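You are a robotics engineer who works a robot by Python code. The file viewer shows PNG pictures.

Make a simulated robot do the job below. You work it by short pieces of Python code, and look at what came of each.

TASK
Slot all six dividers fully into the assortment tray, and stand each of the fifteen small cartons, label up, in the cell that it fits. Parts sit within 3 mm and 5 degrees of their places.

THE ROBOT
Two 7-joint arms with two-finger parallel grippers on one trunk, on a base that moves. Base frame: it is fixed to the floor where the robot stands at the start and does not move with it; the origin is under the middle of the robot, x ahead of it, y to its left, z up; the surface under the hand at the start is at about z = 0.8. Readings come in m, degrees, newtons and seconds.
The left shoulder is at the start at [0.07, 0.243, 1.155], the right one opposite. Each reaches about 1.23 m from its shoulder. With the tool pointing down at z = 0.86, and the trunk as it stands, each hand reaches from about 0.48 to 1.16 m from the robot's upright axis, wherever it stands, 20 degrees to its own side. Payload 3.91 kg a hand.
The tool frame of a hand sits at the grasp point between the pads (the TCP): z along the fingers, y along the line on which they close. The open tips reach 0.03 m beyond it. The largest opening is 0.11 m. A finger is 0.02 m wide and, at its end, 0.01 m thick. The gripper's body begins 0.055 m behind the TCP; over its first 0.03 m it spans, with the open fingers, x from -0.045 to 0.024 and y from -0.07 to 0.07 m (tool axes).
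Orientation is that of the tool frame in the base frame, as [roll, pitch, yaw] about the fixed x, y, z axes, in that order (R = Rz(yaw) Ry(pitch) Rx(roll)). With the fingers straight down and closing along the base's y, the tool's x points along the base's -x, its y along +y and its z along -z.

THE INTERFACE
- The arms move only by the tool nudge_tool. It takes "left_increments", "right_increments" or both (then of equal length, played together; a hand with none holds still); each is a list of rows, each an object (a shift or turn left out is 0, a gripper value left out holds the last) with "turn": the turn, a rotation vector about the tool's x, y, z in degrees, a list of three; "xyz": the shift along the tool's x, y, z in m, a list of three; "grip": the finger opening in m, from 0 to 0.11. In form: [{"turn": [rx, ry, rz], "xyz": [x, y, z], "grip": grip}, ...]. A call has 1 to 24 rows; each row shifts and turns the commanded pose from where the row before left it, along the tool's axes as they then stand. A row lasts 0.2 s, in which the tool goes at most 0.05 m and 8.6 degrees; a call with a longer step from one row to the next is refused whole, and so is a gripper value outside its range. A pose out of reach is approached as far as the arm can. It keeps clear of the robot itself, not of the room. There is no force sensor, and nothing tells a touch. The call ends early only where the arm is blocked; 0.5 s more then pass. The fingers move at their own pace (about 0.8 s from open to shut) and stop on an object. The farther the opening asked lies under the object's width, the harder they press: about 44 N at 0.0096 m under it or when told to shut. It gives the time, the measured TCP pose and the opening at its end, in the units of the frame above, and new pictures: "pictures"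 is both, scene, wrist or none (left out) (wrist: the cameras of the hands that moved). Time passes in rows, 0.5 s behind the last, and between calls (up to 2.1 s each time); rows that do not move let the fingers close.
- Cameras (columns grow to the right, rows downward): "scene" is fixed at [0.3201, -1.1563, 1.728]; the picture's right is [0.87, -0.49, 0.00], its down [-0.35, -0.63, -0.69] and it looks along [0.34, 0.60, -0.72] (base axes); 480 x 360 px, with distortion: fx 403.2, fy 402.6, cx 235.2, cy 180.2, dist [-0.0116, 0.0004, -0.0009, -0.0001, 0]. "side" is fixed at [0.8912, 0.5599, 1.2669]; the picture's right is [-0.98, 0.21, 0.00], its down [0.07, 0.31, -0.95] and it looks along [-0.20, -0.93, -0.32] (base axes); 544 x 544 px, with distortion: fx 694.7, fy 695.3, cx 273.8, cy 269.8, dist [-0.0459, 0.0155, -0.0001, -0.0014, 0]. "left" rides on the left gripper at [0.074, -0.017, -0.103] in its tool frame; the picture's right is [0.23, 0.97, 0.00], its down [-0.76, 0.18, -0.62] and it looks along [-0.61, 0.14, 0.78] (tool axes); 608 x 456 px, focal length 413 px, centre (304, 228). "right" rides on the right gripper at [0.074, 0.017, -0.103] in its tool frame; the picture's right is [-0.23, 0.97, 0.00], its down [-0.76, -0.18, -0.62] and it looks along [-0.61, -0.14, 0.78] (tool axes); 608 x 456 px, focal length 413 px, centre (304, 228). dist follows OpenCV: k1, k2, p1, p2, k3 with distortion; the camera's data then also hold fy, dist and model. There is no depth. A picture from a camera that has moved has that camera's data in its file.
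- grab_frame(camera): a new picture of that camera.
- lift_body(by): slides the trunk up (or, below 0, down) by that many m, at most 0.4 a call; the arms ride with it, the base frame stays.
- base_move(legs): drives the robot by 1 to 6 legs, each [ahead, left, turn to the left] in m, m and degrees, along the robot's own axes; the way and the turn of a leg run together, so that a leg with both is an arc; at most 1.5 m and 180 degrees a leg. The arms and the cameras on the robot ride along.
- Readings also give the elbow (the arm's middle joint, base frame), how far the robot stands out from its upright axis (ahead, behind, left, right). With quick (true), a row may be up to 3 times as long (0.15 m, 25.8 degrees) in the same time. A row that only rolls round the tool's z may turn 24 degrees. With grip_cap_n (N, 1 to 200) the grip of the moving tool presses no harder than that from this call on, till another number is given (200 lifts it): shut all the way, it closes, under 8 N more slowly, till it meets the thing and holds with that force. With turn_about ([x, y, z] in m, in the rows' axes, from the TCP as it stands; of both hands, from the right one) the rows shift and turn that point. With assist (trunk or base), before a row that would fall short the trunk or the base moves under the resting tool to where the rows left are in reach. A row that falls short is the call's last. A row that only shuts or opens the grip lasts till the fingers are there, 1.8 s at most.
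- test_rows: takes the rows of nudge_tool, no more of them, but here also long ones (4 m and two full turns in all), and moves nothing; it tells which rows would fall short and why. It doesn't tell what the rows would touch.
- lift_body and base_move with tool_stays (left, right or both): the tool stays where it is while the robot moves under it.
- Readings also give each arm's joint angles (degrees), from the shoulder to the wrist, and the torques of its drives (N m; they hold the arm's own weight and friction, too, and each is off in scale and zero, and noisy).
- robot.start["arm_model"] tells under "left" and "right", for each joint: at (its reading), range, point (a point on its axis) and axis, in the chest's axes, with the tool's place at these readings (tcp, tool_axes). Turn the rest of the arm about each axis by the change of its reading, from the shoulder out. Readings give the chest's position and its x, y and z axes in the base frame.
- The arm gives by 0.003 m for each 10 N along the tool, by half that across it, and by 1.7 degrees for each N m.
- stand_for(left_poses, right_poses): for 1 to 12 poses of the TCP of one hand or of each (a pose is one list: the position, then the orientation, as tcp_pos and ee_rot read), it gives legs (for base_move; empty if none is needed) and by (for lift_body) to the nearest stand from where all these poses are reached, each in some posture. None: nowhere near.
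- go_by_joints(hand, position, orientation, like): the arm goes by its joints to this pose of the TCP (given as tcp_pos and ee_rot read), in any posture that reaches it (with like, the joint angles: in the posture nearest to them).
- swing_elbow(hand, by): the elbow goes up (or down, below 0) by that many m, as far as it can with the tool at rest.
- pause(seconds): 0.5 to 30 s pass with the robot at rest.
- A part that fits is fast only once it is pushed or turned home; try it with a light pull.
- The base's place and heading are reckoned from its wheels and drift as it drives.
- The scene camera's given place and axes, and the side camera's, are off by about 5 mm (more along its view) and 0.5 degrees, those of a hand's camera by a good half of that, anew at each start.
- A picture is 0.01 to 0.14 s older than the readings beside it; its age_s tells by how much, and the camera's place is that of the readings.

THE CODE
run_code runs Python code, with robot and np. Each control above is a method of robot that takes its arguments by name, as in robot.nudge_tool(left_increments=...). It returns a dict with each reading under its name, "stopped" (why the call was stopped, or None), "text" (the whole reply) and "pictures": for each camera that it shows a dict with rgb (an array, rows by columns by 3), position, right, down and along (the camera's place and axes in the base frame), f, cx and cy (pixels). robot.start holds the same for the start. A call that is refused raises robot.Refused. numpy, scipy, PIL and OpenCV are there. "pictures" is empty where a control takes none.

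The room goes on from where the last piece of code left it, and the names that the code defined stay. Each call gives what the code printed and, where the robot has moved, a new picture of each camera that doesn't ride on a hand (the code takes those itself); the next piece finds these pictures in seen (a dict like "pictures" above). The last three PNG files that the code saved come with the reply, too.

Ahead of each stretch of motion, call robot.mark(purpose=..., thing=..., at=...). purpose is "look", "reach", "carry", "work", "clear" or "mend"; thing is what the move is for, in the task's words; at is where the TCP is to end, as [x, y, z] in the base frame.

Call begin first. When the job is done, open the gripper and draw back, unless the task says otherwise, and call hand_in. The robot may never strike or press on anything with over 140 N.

Request:
begin()

```text
The code runs in /workdir/runs/start0.
clock: 0.0
left_tcp_pos: [0.8618, -0.0246, 1.0736]
left_ee_rot: [179.9, 0.0, 180.0]
left_opening: 0.1102
left_joint angles: [90.1, 20.1, -77.3, 82.4, -91.9, 102.3, -117.8]
left_joint torques: [54.19, 2.13, 17.0, 1.52, 0.38, 0.21, 0.27]
left_elbow: [0.591, 0.3934, 1.165]
right_tcp_pos: [0.5034, -0.6195, 1.0557]
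right_ee_rot: [-180.0, -0.1, 179.9]
right_opening: 0.11
right_joint angles: [-12.5, 74.7, 35.4, 121.9, 88.0, -116.4, 25.0]
right_joint torques: [16.68, 34.06, 11.08, 2.06, 0.16, -0.48, -0.07]
right_elbow: [0.071, -0.7737, 1.0301]
trunk travel left (down, up): [-0.6, 0.34]
robot x, y, heading: [-0.0011, 0.0035, 0.0]
stands out: [0.92, 0.27, 0.479, 0.862]
chest position: [0.0103, -0.0051, 1.1539]
chest axes: [[1.0, 0.0, -0.0082], [0.0, 1.0, 0.004], [0.0082, -0.004, 1.0]]
at 0 s; pictures: scene, side
```

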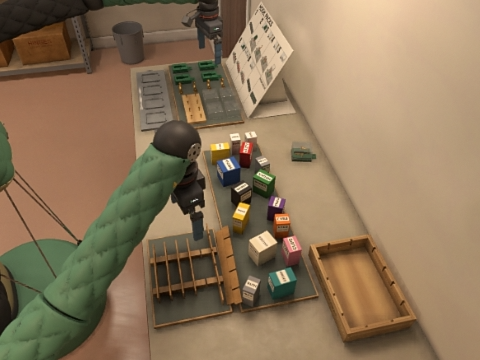

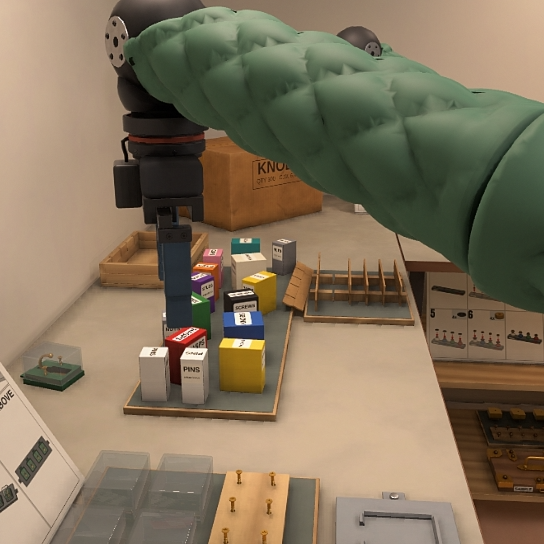

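```python
import numpy as np, cv2, json
from PIL import Image
print(robot.start.keys())
for k,v in robot.start.items():
    if k not in('pictures','text'): print(k, v)
P={}
for c in ['scene','side','left','right']:
    r=robot.grab_frame(camera=c)
    P[c]=r['pictures'][c]
    print(c,{k:v for k,v in P[c].items() if k!='rgb'})
def save(a,name,s=1,box=None):
    if box: a=a[box[1]:box[3],box[0]:box[2]]
    if s!=1: a=cv2.resize(a,None,fx=s,fy=s,interpolation=cv2.INTER_CUBIC)
    Image.fromarray(a).save(name)
save(P['scene']['rgb'],'sc.png',4,(130,110,430,350))
save(P['left']['rgb'],'l.png',2)
save(P['right']['rgb'],'r.png',2)
```

```text
dict_keys(['stopped', 'text', 'clock', 'left_tcp_pos', 'left_ee_rot', 'left_opening', 'left_joint angles', 'left_joint torques', 'left_elbow', 'right_tcp_pos', 'right_ee_rot', 'right_opening', 'right_joint angles', 'right_joint torques', 'right_elbow', 'trunk travel left (down, up)', 'robot x, y, heading', 'stands out', 'chest position', 'chest axes', 'pictures', 'arm_model'])
stopped None
clock 0.0
left_tcp_pos [0.8618, -0.0246, 1.0736]
left_ee_rot [179.9, 0.0, 180.0]
left_opening 0.1102
left_joint angles [90.1, 20.1, -77.3, 82.4, -91.9, 102.3, -117.8]
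left_joint torques [54.19, 2.13, 17.0, 1.52, 0.38, 0.21, 0.27]
left_elbow [0.591, 0.3934, 1.165]
right_tcp_pos [0.5034, -0.6195, 1.0557]
right_ee_rot [-180.0, -0.1, 179.9]
right_opening 0.11
right_joint angles [-12.5, 74.7, 35.4, 121.9, 88.0, -116.4, 25.0]
right_joint torques [16.68, 34.06, 11.08, 2.06, 0.16, -0.48, -0.07]
right_elbow [0.071, -0.7737, 1.0301]
trunk travel left (down, up) [-0.6, 0.34]
robot x, y, heading [-0.0011, 0.0035, 0.0]
stands out [0.92, 0.27, 0.479, 0.862]
chest position [0.0103, -0.0051, 1.1539]
chest axes [[1.0, 0.0, -0.0082], [0.0, 1.0, 0.004], [0.0082, -0.004, 1.0]]
arm_model {'left': {'at': [90.15, 20.08, -77.32, 82.45, -91.87, 102.29, -117.85], 'range': [[-66.0, 170.0], [-23.0, 147.0], [-147.0, 147.0], [2.0, 144.0], [-164.0, 164.0], [-115.0, 115.0], [-172.0, 172.0]], 'point': [[0.0605, 0.1605, 0.0006], [0.0605, 0.2472, 0.0003], [0.2129, 0.3029, 0.0017], [0.5807, 0.3989, 0.0134], [0.6861, 0.2782, 0.0487], [0.8399, -0.0145, 0.1254], [0.8407, -0.0149, 0.0704]], 'axis': [[0.0, -1.0, 0.004], [-0.0108, 0.004, 0.9999], [-0.9392, -0.3434, -0.0088], [0.0859, -0.21, -0.9739], [-0.4531, 0.8624, -0.2259], [0.884, 0.4673, 0.0107], [-0.0158, 0.0068, 0.9999]], 'slides': [False, False, False, False, False, False, False], 'tcp': [0.8429, -0.0158, -0.0646], 'tool_axes': [[-0.9999, -0.0002, -0.0158], [-0.0001, 1.0, -0.0068], [0.0158, -0.0068, -0.9999]]}, 'right': {'at': [-12.5, 74.7, 35.36, 121.87, 88.02, -116.38, 25.01], 'range': [[-66.0, 170.0], [-23.0, 147.0], [-147.0, 147.0], [2.0, 144.0], [-164.0, 164.0], [-115.0, 115.0], [-172.0, 172.0]], 'point': [[0.0605, -0.1512, 0.0019], [0.0605, -0.2378, 0.0022], [0.0515, -0.3945, -0.039], [0.0646, -0.7656, -0.1213], [0.2094, -0.7381, -0.0494], [0.4828, -0.6087, 0.1047], [0.4836, -0.6091, 0.0497]], 'axis': [[0.0, -1.0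, 0.004], [-0.978, 0.0009, 0.2085], [-0.0551, -0.9656, -0.2543], [-0.4021, -0.2116, 0.8908], [0.8053, 0.3813, 0.454], [0.4217, -0.9067, 0.0136], [0.0156, -0.0078, -0.9998]], 'slides': [False, False, False, False, False, False, False], 'tcp': [0.4858, -0.6102, -0.0853], 'tool_axes': [[-0.9999, 0.001, -0.0156], [0.0011, 1.0, -0.0078], [0.0156, -0.0078, -0.9998]]}}
scene {'position': array([ 0.3201, -1.1563,  1.728 ]), 'right': array([ 0.8733, -0.4871,  0.    ]), 'down': array([-0.3527, -0.6324, -0.6897]), 'along': array([ 0.336 ,  0.6023, -0.7241]), 'f': 403.2, 'cx': 235.2, 'cy': 180.2, 'fy': 402.6, 'dist': array([-0.0116,  0.0004, -0.0009, -0.0001,  0.    ]), 'model': 'radial', 'age_s': 0.049}
side {'position': array([0.8912, 0.5599, 1.2669]), 'right': array([-0.9785,  0.2064,  0.    ]), 'down': array([ 0.0653,  0.3094, -0.9487]), 'along': array([-0.1958, -0.9283, -0.3162]), 'f': 694.7, 'cx': 273.8, 'cy': 269.8, 'fy': 695.3, 'dist': array([-0.0459,  0.0155, -0.0001, -0.0014,  0.    ]), 'model': 'radial', 'age_s': 0.03}
left {'position': array([ 0.788 , -0.042 ,  1.1762]), 'right': array([-0.2263,  0.9741,  0.0013]), 'down': array([0.7617, 0.176 , 0.6236]), 'along': array([ 0.6072,  0.1421, -0.7817]), 'f': 412.9, 'cx': 304.0, 'cy': 228.0, 'age_s': 0.04}
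right {'position': array([ 0.4305, -0.601 ,  1.158 ]), 'right': array([0.2301, 0.9732, 0.002 ]), 'down': array([ 0.7602, -0.1811,  0.6241]), 'along': array([ 0.6077, -0.1421, -0.7813]), 'f': 412.9, 'cx': 304.0, 'cy': 228.0, 'age_s': 0.019}
at 0 s; pictures: sc.png, l.png, r.png
```

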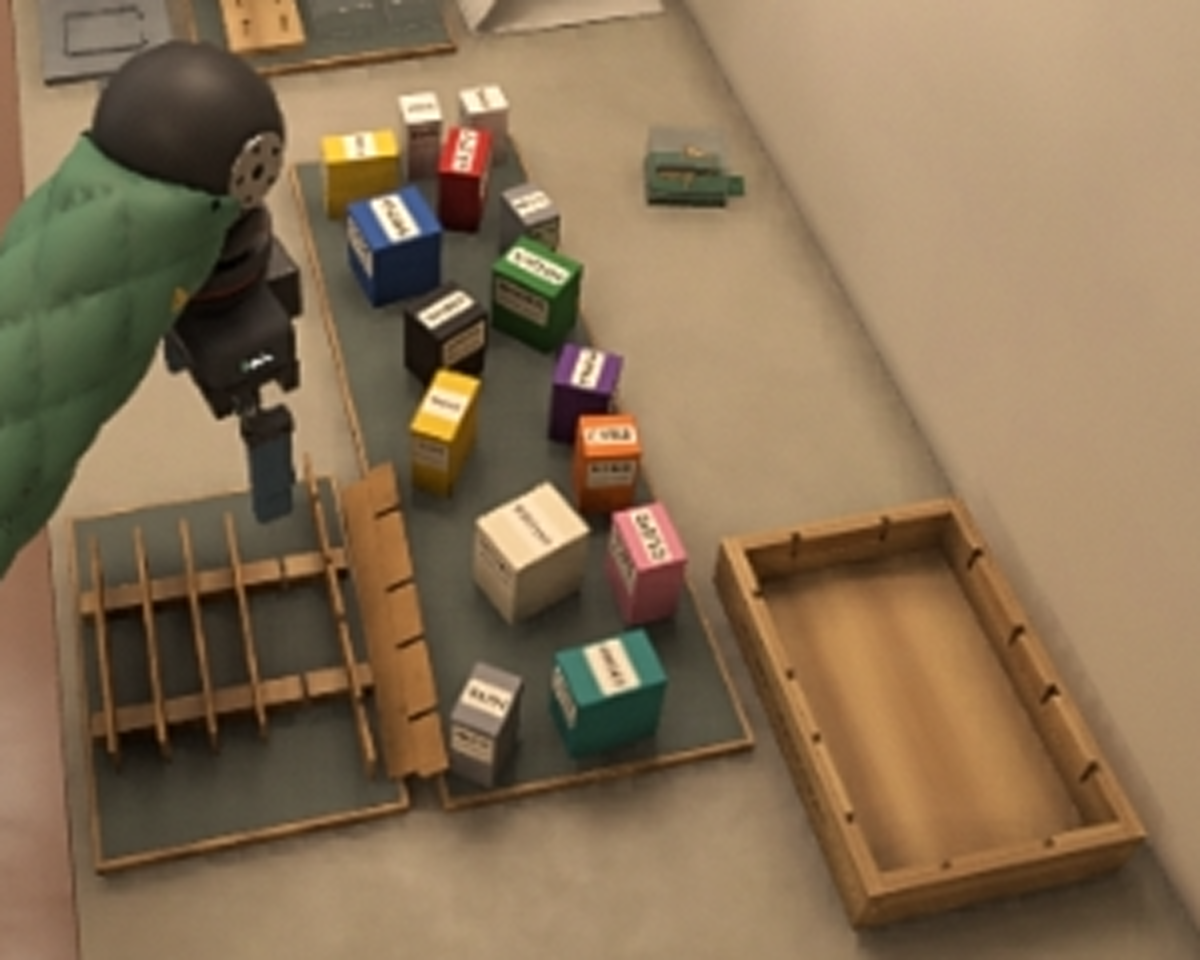

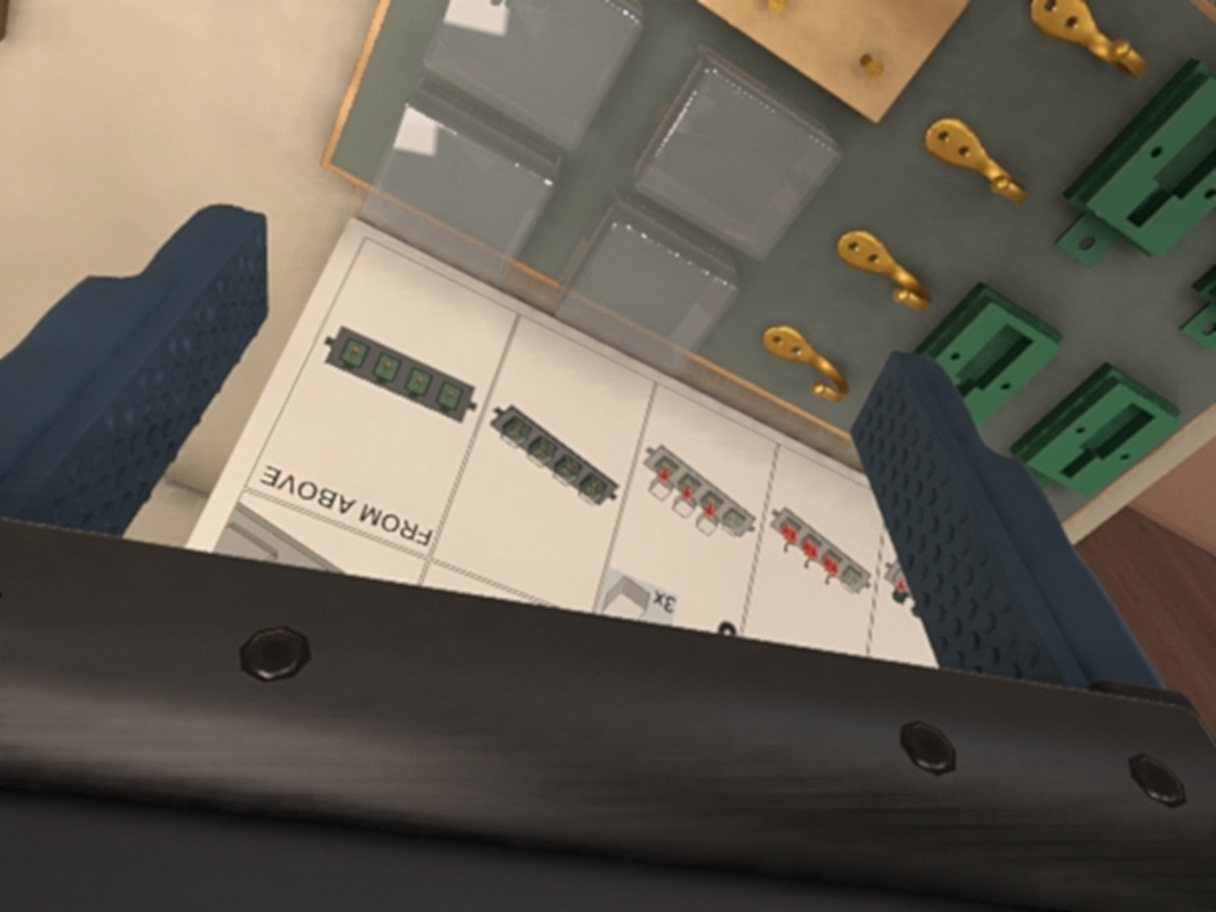

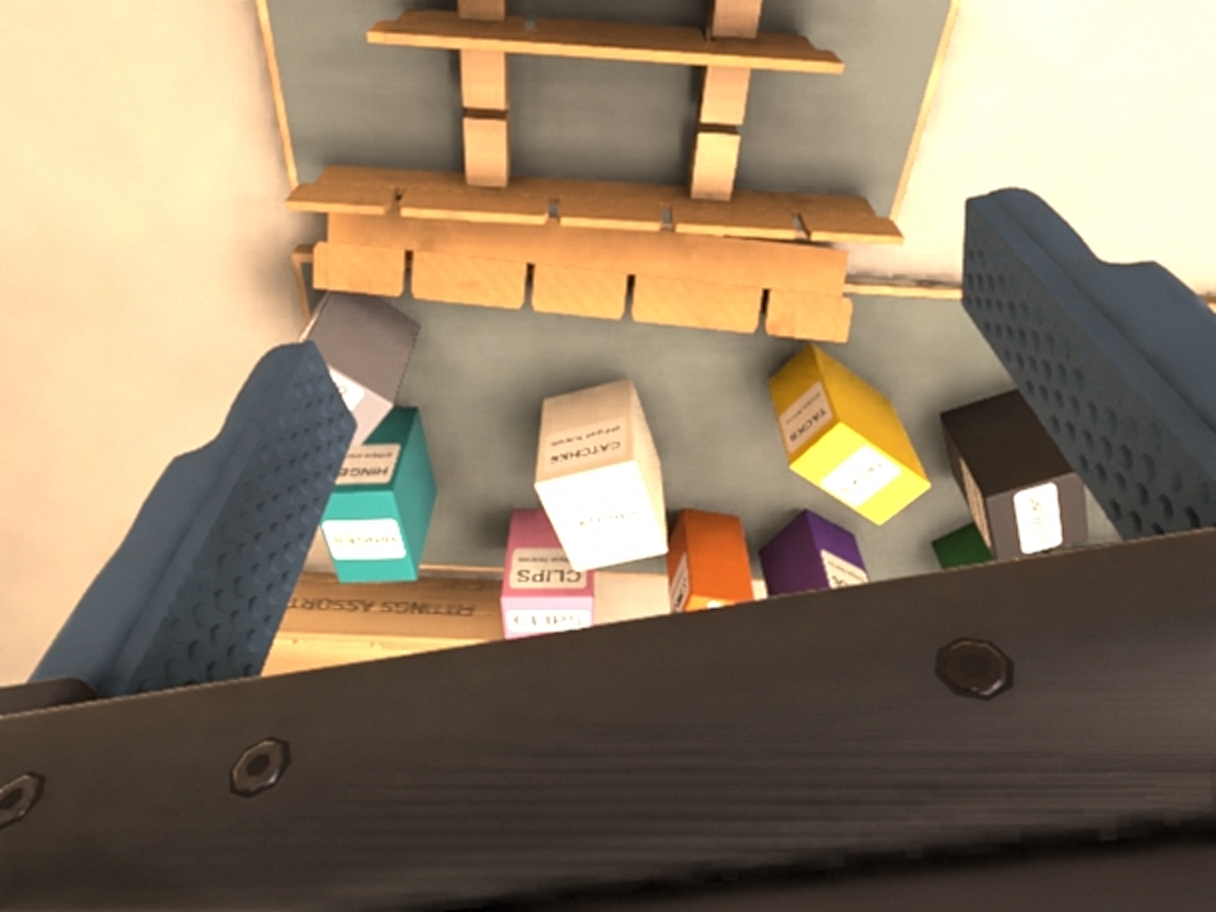

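```python
from scipy.spatial.transform import Rotation as Rot
from scipy.optimize import least_squares
def proj(c,X):
    X=np.atleast_2d(np.array(X,float))-c['position']
    x=X@c['right']; y=X@c['down']; z=X@c['along']
    x=x/z;y=y/z
    if 'dist' in c:
        k1,k2,p1,p2,k3=c['dist']; r2=x*x+y*y
        f=1+k1*r2+k2*r2*r2+k3*r2**3
        x,y=x*f+2*p1*x*y+p2*(r2+2*x*x), y*f+p1*(r2+2*y*y)+2*p2*x*y
    return np.stack([c['cx']+c['f']*x,c['cy']+c.get('fy',c['f'])*y],1)
def ray(c,uv):
    uv=np.atleast_2d(np.array(uv,float))
    x=(uv[:,0]-c['cx'])/c['f']; y=(uv[:,1]-c['cy'])/c.get('fy',c['f'])
    if 'dist' in c:
        p=cv2.undistortPoints(np.stack([x,y],1).reshape(-1,1,2),np.eye(3),np.array(c['dist'],float)).reshape(-1,2)
        x,y=p[:,0],p[:,1]
    d=x[:,None]*c['right']+y[:,None]*c['down']+c['along']
    return d/np.linalg.norm(d,axis=1)[:,None]
def onz(c,uv,z):
    d=ray(c,uv); t=(z-c['position'][2])/d[:,2]
    return c['position']+d*t[:,None]
def tri(obs):
    A=np.zeros((3,3));b=np.zeros(3)
    for c,uv in obs:
        d=ray(c,uv)[0]; M=np.eye(3)-np.outer(d,d); A+=M;b+=M@c['position']
    X=np.linalg.solve(A,b)
    return X,[np.round(proj(c,X)[0]-uv,1) for c,uv in obs]
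def zoom(c,box,s,name,pts=None,segs=None,step=None,gamma=1.0):
    a=c['rgb'] if isinstance(c,dict) else c
    x0,y0,x1,y1=box
    a=a[y0:y1,x0:x1]
    if gamma!=1: a=(255*(a/255.)**gamma).astype(np.uint8)
    a=cv2.resize(np.ascontiguousarray(a),None,fx=s,fy=s,interpolation=cv2.INTER_CUBIC).copy()
    f=lambda u,v:(int(round((u-x0+0.5)*s-0.5)),int(round((v-y0+0.5)*s-0.5)))
    if step is None: step=20 if s>=3 else 50
    if step:
      for u in range((x0//step+1)*step,x1,step):
        p=f(u,y0); cv2.line(a,(p[0],0),(p[0],8),(255,255,0),1); cv2.putText(a,str(u),(p[0]-12,20),0,0.4,(255,255,0),1)
        for v in range((y0//step+1)*step,y1,step):
            p=f(u,v); cv2.circle(a,p,1,(0,255,255),-1)
      for v in range((y0//step+1)*step,y1,step):
        p=f(x0,v); cv2.putText(a,str(v),(2,p[1]+4),0,0.4,(255,255,0),1)
    if segs is not None:
        for p,q in segs:
            cv2.line(a,f(*p),f(*q),(255,0,0),1,cv2.LINE_AA)
    if pts is not None:
        for p in pts: cv2.circle(a,f(*p),3,(255,0,255),1)
    Image.fromarray(a).save(name)
np.set_printoptions(precision=4,suppress=True,linewidth=160)
P0=dict(P)
zoom(P['side'],(270,220,430,340),7,'a.png')
zoom(P['scene'],(140,215,260,335),8,'b.png')
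zoom(P['right'],(120,0,480,200),4,'c.png',gamma=1.5)
```

```text
at 0 s; pictures: a.png, b.png, c.png
```

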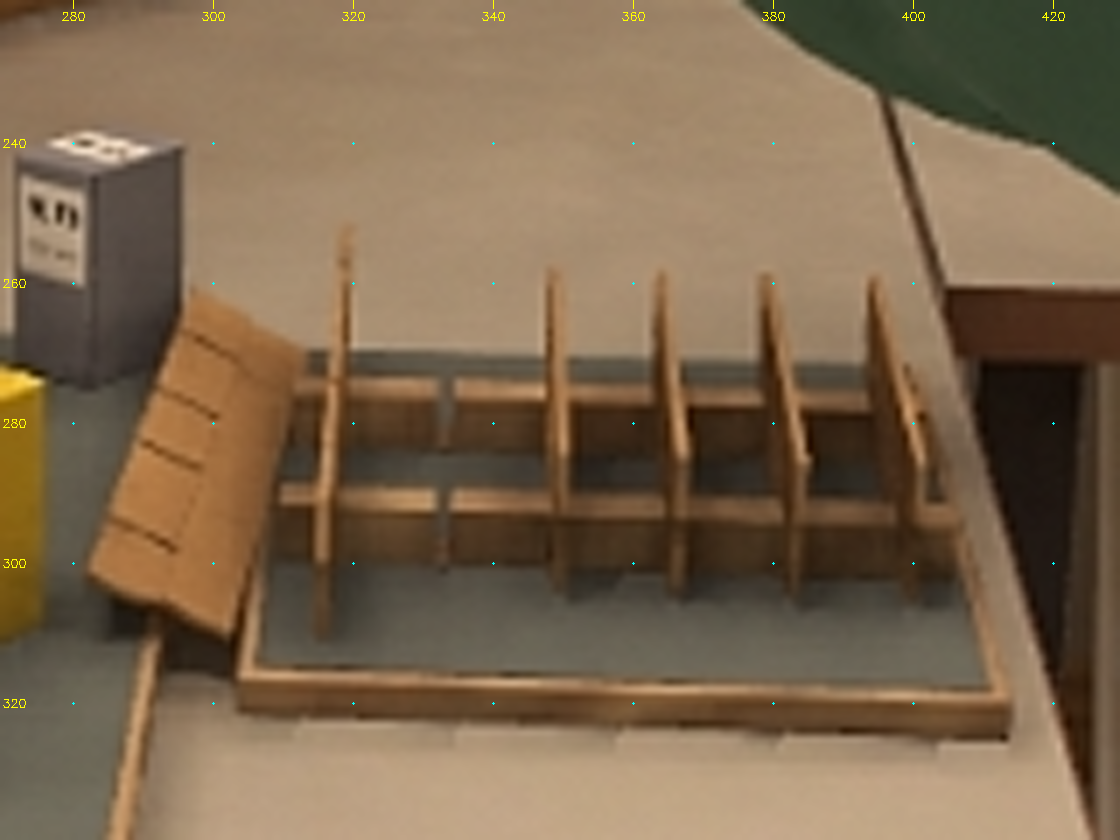

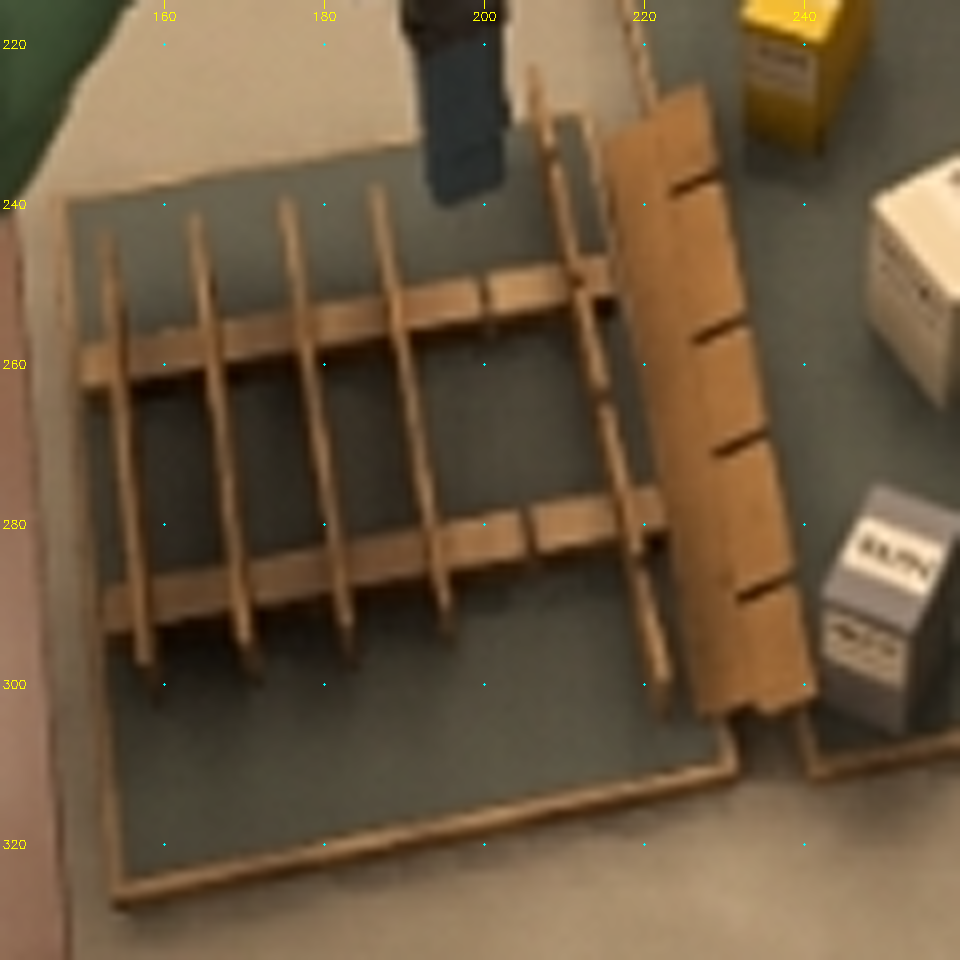

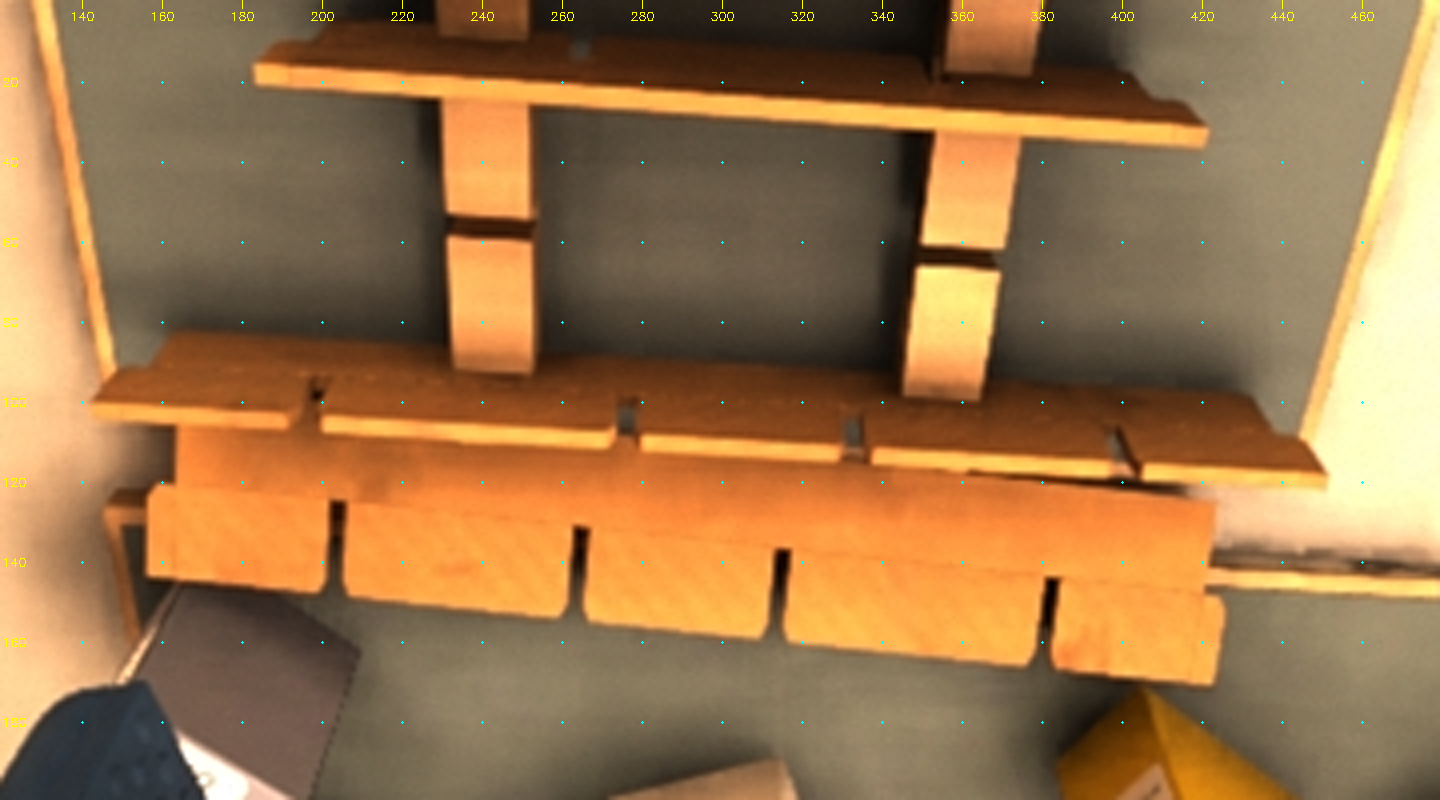

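```python
zoom(P['scene'],(300,225,425,350),8,'a.png')
zoom(P['side'],(90,215,310,425),5,'b.png')
zoom(P['scene'],(195,120,325,320),6,'c.png')
```

```text
at 0 s; pictures: a.png, b.png, c.png
```

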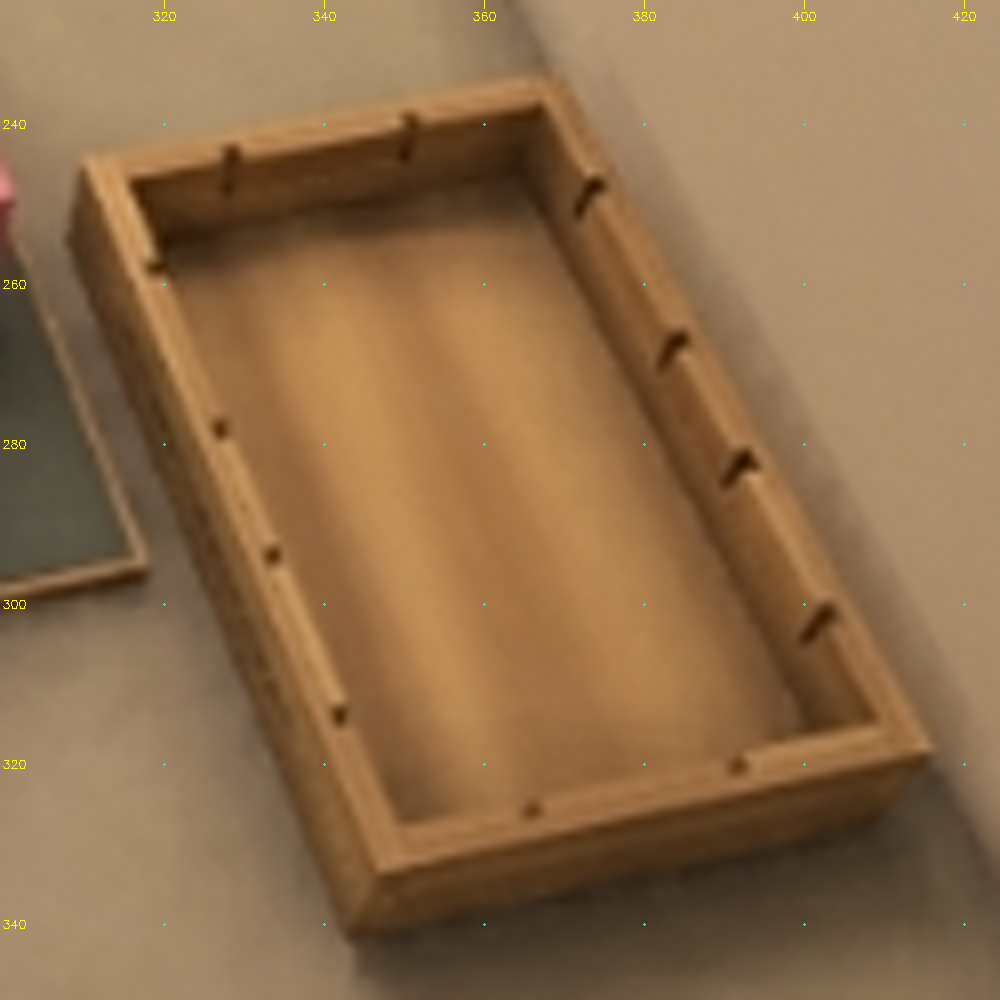

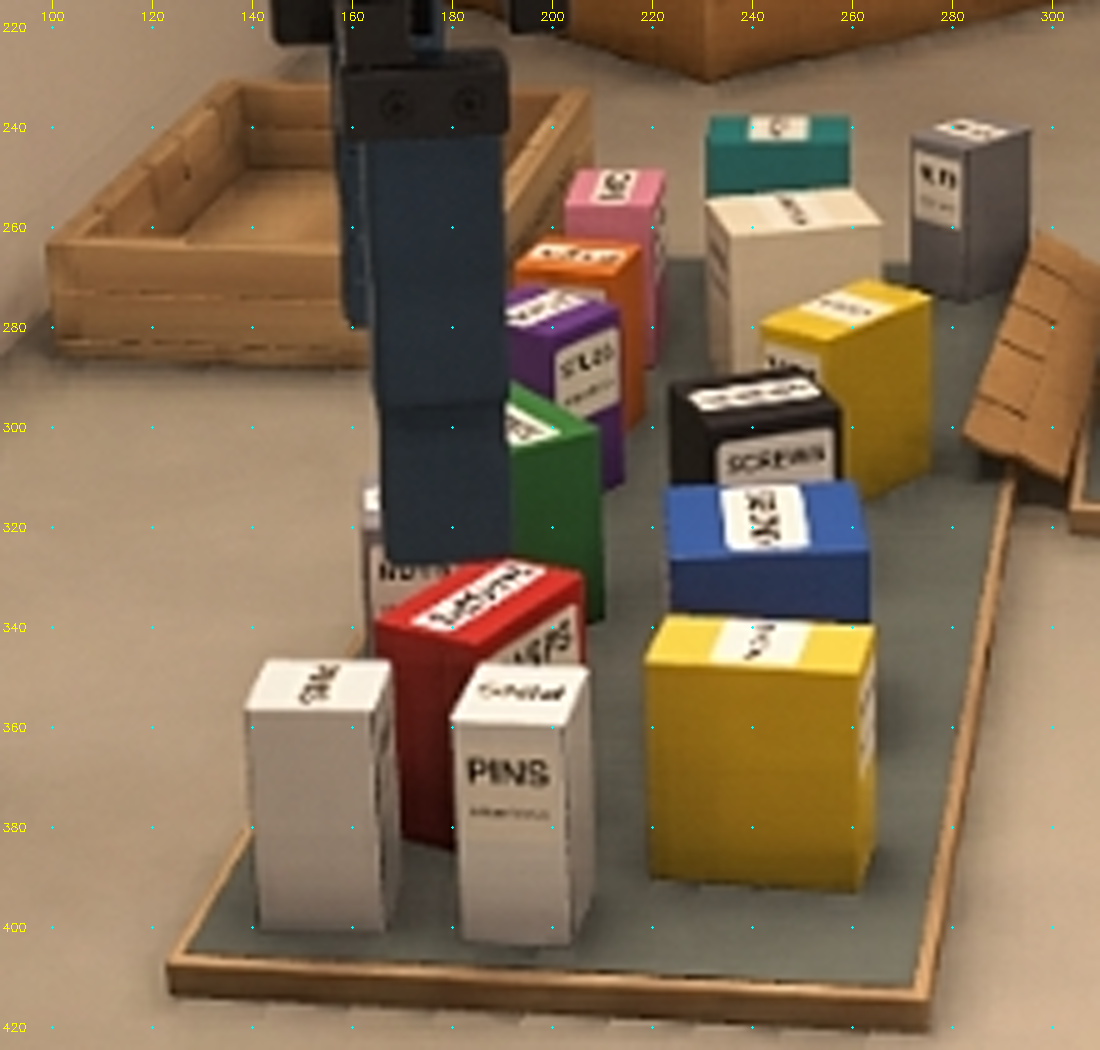

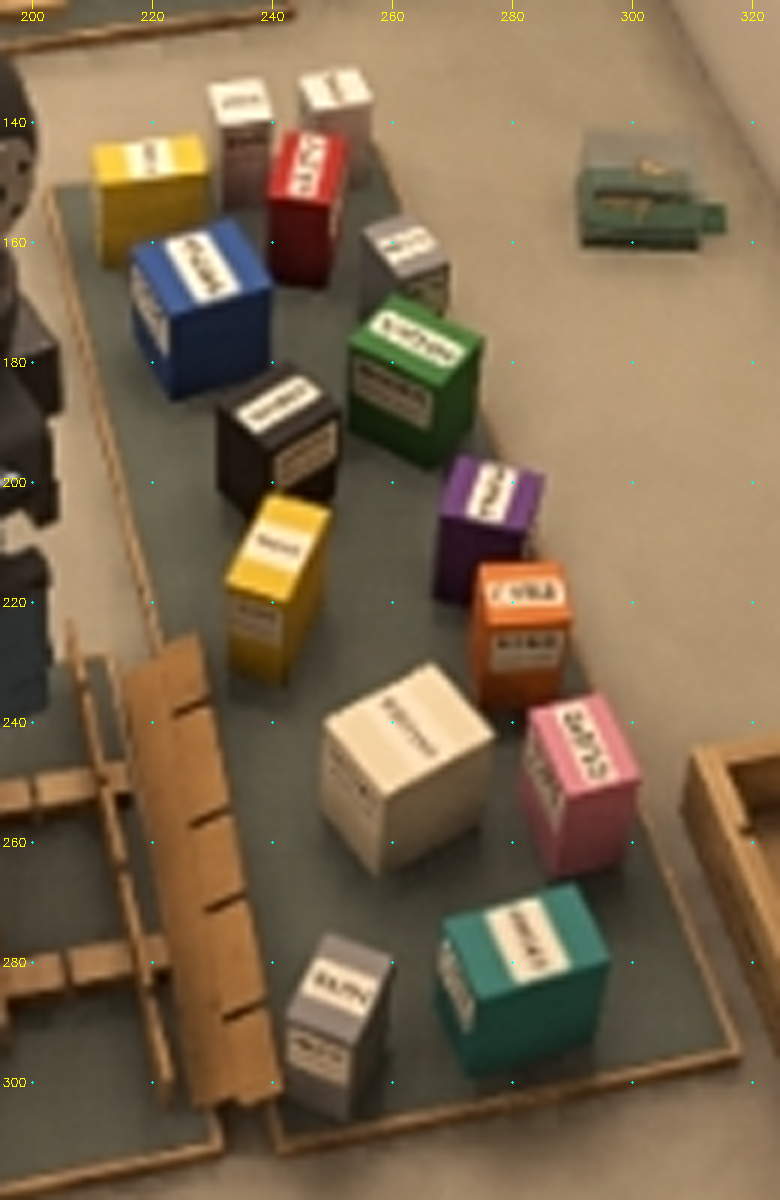

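```python
S,D,Rr=P0['scene'],P0['side'],P0['right']
for n,o in {
'matNR':[(S,(203,151)),(D,(275,413))],
'rackNL':[(S,(212.5,229)),(D,(304,316))],
'rackNR':[(S,(147.5,239.5)),(D,(413,318.5))],
'trayA':[(S,(368.5,234)),(D,(99.5,262.5))],
'trayB':[(S,(415.5,318)),(D,(135,231))],
'trayC':[(S,(347,333)),(D,(208,233))],
'long top +y':[(S,(206,222.5)),(D,(316,285)),(Rr,(451,119))],
'long top -y':[(S,(222,299)),(D,(319,252)),(Rr,(143,102))],
'short4 +y':[(S,(186.5,238)),(D,(350,284)),(Rr,(421,33.5))],
'short4 -y':[(S,(195,290)),(D,(348.5,258)),(Rr,(183,18))],
'lean top +y':[(S,(227,225.5)),(D,(282,301)),(Rr,(423,170.5))],
'lean top -y':[(S,(241.5,301.5)),(D,(297,260.5)),(Rr,(156,143.5))],
'lean bot +y':[(S,(215,232.5)),(D,(302,310)),(Rr,(423,125))],
'lean bot -y':[(S,(227,304)),(D,(313,269))],
}.items():
    print(n,*tri(o))
for uv in [(310.5,244.5),(368.5,234),(415.5,318),(347,333)]:
    print(onz(S,uv,0.85))
```

```text
matNR [ 0.7225 -0.2168  0.8058] [array([ 0.9, -0.2]), array([2.4, 0.3])]
rackNL [ 0.6031 -0.527   0.8072] [array([ 1.7, -0.4]), array([2.8, 0.3])]
rackNR [ 0.4261 -0.4732  0.8097] [array([ 0.7, -0. ]), array([ 1. , -0.1])]
trayA [ 0.952  -0.7716  0.848 ] [array([ 2.4, -1.5]), array([3.4, 1.9])]
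trayB [ 0.8814 -1.0045  0.8472] [array([ 1.8, -1. ]), array([1.8, 0.9])]
trayC [ 0.7205 -0.9552  0.8475] [array([ 1.4, -0.6]), array([1.4, 0.5])]
long top +y [ 0.5827 -0.5279  0.8607] [array([ 0.9, -2.5]), array([2.6, 1.4]), array([-8.3, -0.1])]
long top -y [ 0.5177 -0.7486  0.8518] [array([ 2.1, -1.3]), array([1.5, 0.4]), array([-2.7, -3.3])]
short4 +y [ 0.5172 -0.5441  0.8526] [array([ 1.2, -2.4]), array([1.8, 1.1]), array([-8.1, -2.4])]
short4 -y [ 0.4714 -0.6962  0.8516] [array([ 1.7, -1.2]), array([1.5, 0.7]), array([-3.6, -2.4])]
lean top +y [ 0.64   -0.5444  0.8304] [array([ 1.5, -2.7]), array([2.1, 0.9]), array([-6. , -3.5])]
lean top -y [ 0.5602 -0.766   0.8304] [array([ 1.8, -1.6]), array([1.1, 0.7]), array([-3.5, -3.1])]
lean bot +y [ 0.6049 -0.5384  0.8129] [array([ 1.6, -2.5]), array([2.2, 1. ]), array([-6., -3.])]
lean bot -y [ 0.5281 -0.7508  0.8158] [array([ 1.6, -0.4]), array([1.9, 0.2])]
[[ 0.7861 -0.7248  0.85  ]]
[[ 0.9416 -0.7732  0.85  ]]
[[ 0.8744 -1.0048  0.85  ]]
[[ 0.7156 -0.9554  0.85  ]]
at 0 s; pictures: none, as the robot has not moved
```

```python
AM=robot.start['arm_model']
def rod(ax,t):
    x,y,z=ax;K=np.array([[0,-z,y],[z,0,-x],[-y,x,0]]);return np.eye(3)+np.sin(t)*K+(1-np.cos(t))*K@K
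def fk(hand,q,full=False):
    m=AM[hand];R=np.eye(3);t=np.zeros(3);ps=[];axs=[]
    for i in range(7):
        ax=np.array(m['axis'][i]);ax=ax/np.linalg.norm(ax);p=np.array(m['point'][i])
        ps.append(R@p+t);axs.append(R@ax)
        Ri=rod(ax,np.radians(q[i]-m['at'][i]))
        t=R@(p-Ri@p)+t;R=R@Ri
    pos=R@np.array(m['tcp'])+t; Rt=R@np.array(m['tool_axes']).T
    return (pos,Rt,np.array(ps),np.array(axs)) if full else (pos,Rt)
st=robot.start
Cp=np.array(st['chest position']);CR=np.array(st['chest axes']).T
for h in ['left','right']:
    p,R=fk(h,st[h+'_joint angles']);print(Cp+CR@p,st[h+'_tcp_pos'],Rot.from_matrix(CR@R).as_euler('xyz',degrees=True))
def ik(hand,p,R,q0,it=60,w=0.15):
    q=np.array(q0,float);rg=np.array(AM[hand]['range']);mid=rg.mean(1);hf=(rg[:,1]-rg[:,0])/2
    for k in range(it):
        pp,RR,ps,axs=fk(hand,q,True)
        e=np.r_[p-pp,0.3*Rot.from_matrix(R@RR.T).as_rotvec()]
        J=np.r_[np.cross(axs,pp-ps).T,0.3*axs.T]
        Ji=J.T@np.linalg.inv(J@J.T+1e-4*np.eye(6))
        g=-((q-mid)/hf)**5*w*(k<it-10)
        dq=Ji@e+(np.eye(7)-Ji@J)@g
        n=np.abs(dq).max()
        if n>0.3:dq*=0.3/n
        q=np.clip(q+np.degrees(dq),rg[:,0]+1,rg[:,1]-1)
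    return q,np.linalg.norm(e)
TH=np.radians(-17.0)
ea=np.array([np.cos(TH),np.sin(TH),0]);eb=np.array([-np.sin(TH),np.cos(TH),0]);ez=np.array([0,0,1.])
def ab(p): p=np.atleast_2d(p);return np.stack([p@ea,p@eb,p[:,2]],1)
def W(a,b,z): return a*ea+b*eb+z*ez
print('table edge',ab(onz(S,[(131,70),(136,170),(146,290),(150,358)],0.8)))
print('wall',ab(onz(S,[(300,112),(370,235),(430,345)],0.8)))
print('base',ab(onz(S,[(60,238),(100,275),(106,310),(95,335)],0.3)))
tops={'white1':(250.5,135),'white2':(234.5,136.5),'yel1':(219.5,145.5),'red':(246,147.5),'gray1':(262,161),'blue':(228,164),'green':(264,176.5),'black':(241,187),'purple':(276.5,202),'yel2':(241,210.5),'orange':(282,218.5),'cream':(262.5,241),'pink':(292,243.5),'teal':(282,276),'gray2':(251,284)}
for k,v in tops.items(): print(k,ab(onz(S,v,0.865))[0])
print('tray',ab(onz(S,[(310.5,244.5),(368.5,234),(415.5,318),(347,333)],0.85)))
print('rack',ab(onz(S,[(212.5,229),(147.5,239.5),(231,310),(154,326)],0.81)))
save(P0['scene']['rgb'],'a.png',2.5); save(P0['side']['rgb'],'b.png',2)
```

```text
[ 0.8531 -0.0201  1.0818] [0.8618, -0.0246, 1.0736] [-179.839     0.4031 -179.8657]
[ 0.4953 -0.6149  1.0625] [0.5034, -0.6195, 1.0557] [-179.7434    0.4585  179.9584]
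table edge [[ 0.5299  0.5875  0.8   ]
 [ 0.5239 -0.0352  0.8   ]
 [ 0.5292 -0.4759  0.8   ]
 [ 0.5274 -0.6473  0.8   ]]
wall [[ 1.1457  0.1497  0.8   ]
 [ 1.1567 -0.4371  0.8   ]
 [ 1.1572 -0.7542  0.8   ]]
base [[ 0.1195  0.139   0.3   ]
 [ 0.2911 -0.082   0.3   ]
 [ 0.3152 -0.2391  0.3   ]
 [ 0.2768 -0.3284  0.3   ]]
white1 [ 0.9103 -0.017   0.865 ]
white2 [ 0.8569 -0.0134  0.865 ]
yel1 [ 0.8004 -0.0469  0.865 ]
red [ 0.8816 -0.0743  0.865 ]
gray1 [ 0.9157 -0.1457  0.865 ]
blue [ 0.8101 -0.1367  0.865 ]
green [ 0.9044 -0.2118  0.865 ]
black [ 0.828  -0.2389  0.865 ]
purple [ 0.9129 -0.316   0.865 ]
yel2 [ 0.8086 -0.325   0.865 ]
orange [ 0.9111 -0.3758  0.865 ]
cream [ 0.8405 -0.4361  0.865 ]
pink [ 0.9127 -0.4596  0.865 ]
teal [ 0.8603 -0.5449  0.865 ]
gray2 [ 0.7822 -0.55    0.865 ]
tray [[ 0.9637 -0.4633  0.85  ]
 [ 1.1265 -0.4641  0.85  ]
 [ 1.1299 -0.7052  0.85  ]
 [ 0.9637 -0.7044  0.85  ]]
rack [[ 0.7257 -0.33    0.81  ]
 [ 0.544  -0.3279  0.81  ]
 [ 0.7274 -0.5782  0.81  ]
 [ 0.5429 -0.5793  0.81  ]]
at 0 s; pictures: a.png, b.png
```

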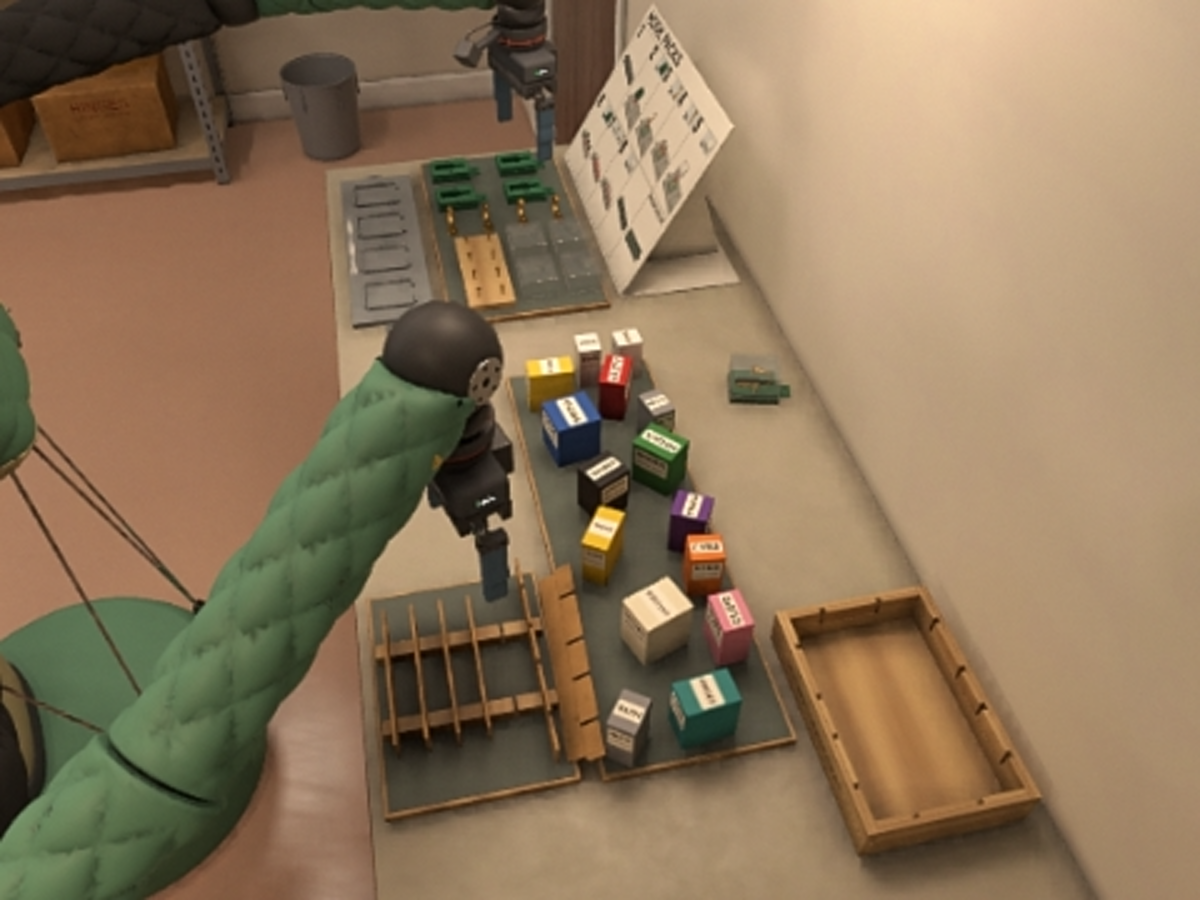

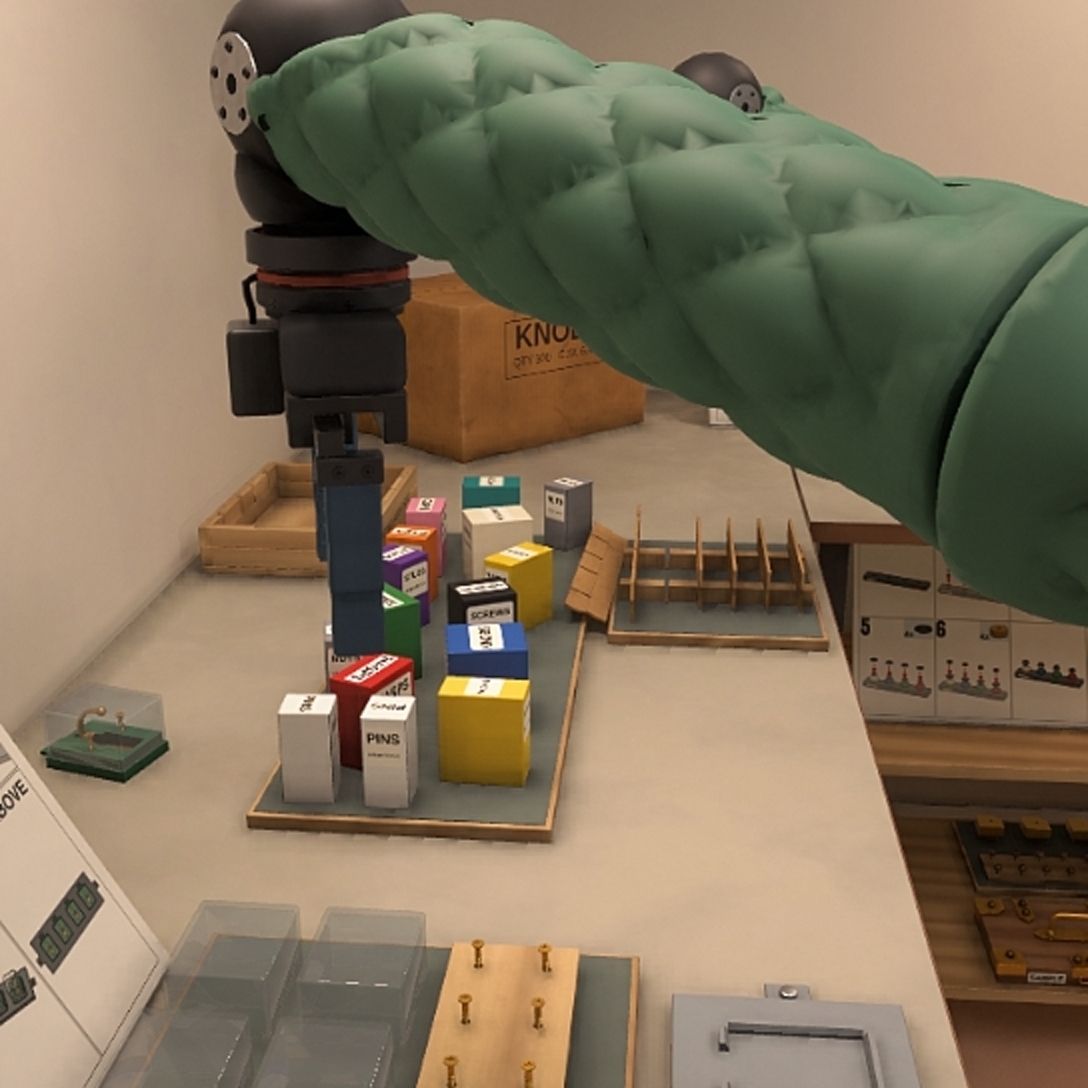

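```python
print('tray far slots',ab(onz(S,[(373.5,247.3),(384,267),(392,282),(402.5,301)],0.85)))
print('tray near slots',ab(onz(S,[(319,257.5),(327,278),(333.5,293.7),(342,313.5)],0.85)))
print('tray end slots',ab(onz(S,[(328.5,243.5),(350.7,239.7),(366,325.7),(391.7,320.2)],0.85)))
print('tray inner',ab(onz(S,[(315.7,247),(367.3,237.8),(409,315.3),(349,328)],0.85)))
print('standing long',ab(onz(Rr,[(143,102),(196,104.5),(276.3,109.5),(333.5,112.5),(401.5,116),(451,119)],0.85)))
print('leaning long',ab(onz(Rr,[(156,143.5),(203,148),(263,154),(313.5,159.5),(380.5,166.5),(423,170.5)],0.825)))
print('leaning long S',ab(onz(S,[(241.5,301.5),(238.7,287),(235.5,269),(233,255),(229.5,236.5),(227,225.5)],0.825)))
print('short4',ab(onz(Rr,[(183,18),(421,33.5)],0.85)), ab(onz(Rr,[(202,4),(264.5,9),(354,13),(401,17)],0.806)))
# wall line as plane intersection
def plane(c,p,q):
    n=np.cross(ray(c,p)[0],ray(c,q)[0]);n/=np.linalg.norm(n);return n,n@c['position']
print(ab(onz(D,[(20,353),(60,315),(98,280)],0.8)))
print(ab(onz(D,[(407,270),(440,387),(478,540)],0.8)))
zoom(D,(0,200,200,420),5,'a.png',gamma=1.3)
zoom(S,(270,60,480,360),4,'b.png',gamma=1.3)
```

```text
tray far slots [[ 1.1209 -0.5064  0.85  ]
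 [ 1.1207 -0.5666  0.85  ]
 [ 1.1206 -0.6095  0.85  ]
 [ 1.1213 -0.6606  0.85  ]]
tray near slots [[ 0.9715 -0.5057  0.85  ]
 [ 0.9701 -0.5654  0.85  ]
 [ 0.97   -0.6084  0.85  ]
 [ 0.9705 -0.6592  0.85  ]]
tray end slots [[ 1.0108 -0.4703  0.85  ]
 [ 1.0726 -0.4713  0.85  ]
 [ 1.012  -0.6979  0.85  ]
 [ 1.0744 -0.6984  0.85  ]]
tray inner [[ 0.9743 -0.4736  0.85  ]
 [ 1.1181 -0.475   0.85  ]
 [ 1.1186 -0.6961  0.85  ]
 [ 0.9726 -0.6947  0.85  ]]
standing long [[ 0.7172 -0.5636  0.85  ]
 [ 0.7166 -0.5233  0.85  ]
 [ 0.7167 -0.4615  0.85  ]
 [ 0.7163 -0.4169  0.85  ]
 [ 0.7157 -0.3633  0.85  ]
 [ 0.7157 -0.3237  0.85  ]]
leaning long [[ 0.7654 -0.5682  0.825 ]
 [ 0.7672 -0.527   0.825 ]
 [ 0.7698 -0.4735  0.825 ]
 [ 0.7725 -0.4276  0.825 ]
 [ 0.7759 -0.3653  0.825 ]
 [ 0.7776 -0.3251  0.825 ]]
leaning long S [[ 0.7551 -0.5693  0.825 ]
 [ 0.7569 -0.5302  0.825 ]
 [ 0.7599 -0.4787  0.825 ]
 [ 0.7624 -0.4362  0.825 ]
 [ 0.7653 -0.376   0.825 ]
 [ 0.766  -0.3377  0.825 ]]
short4 [[ 0.656  -0.5261  0.85  ]
 [ 0.6553 -0.3625  0.85  ]] [[ 0.6551 -0.5216  0.806 ]
 [ 0.6555 -0.4741  0.806 ]
 [ 0.6538 -0.4052  0.806 ]
 [ 0.6543 -0.3685  0.806 ]]
[[ 1.173  -0.1528  0.8   ]
 [ 1.17   -0.3117  0.8   ]
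 [ 1.1641 -0.502   0.8   ]]
[[ 0.5302 -0.6232  0.8   ]
 [ 0.5318 -0.0979  0.8   ]
 [ 0.5373  0.2217  0.8   ]]
at 0 s; pictures: a.png, b.png
```

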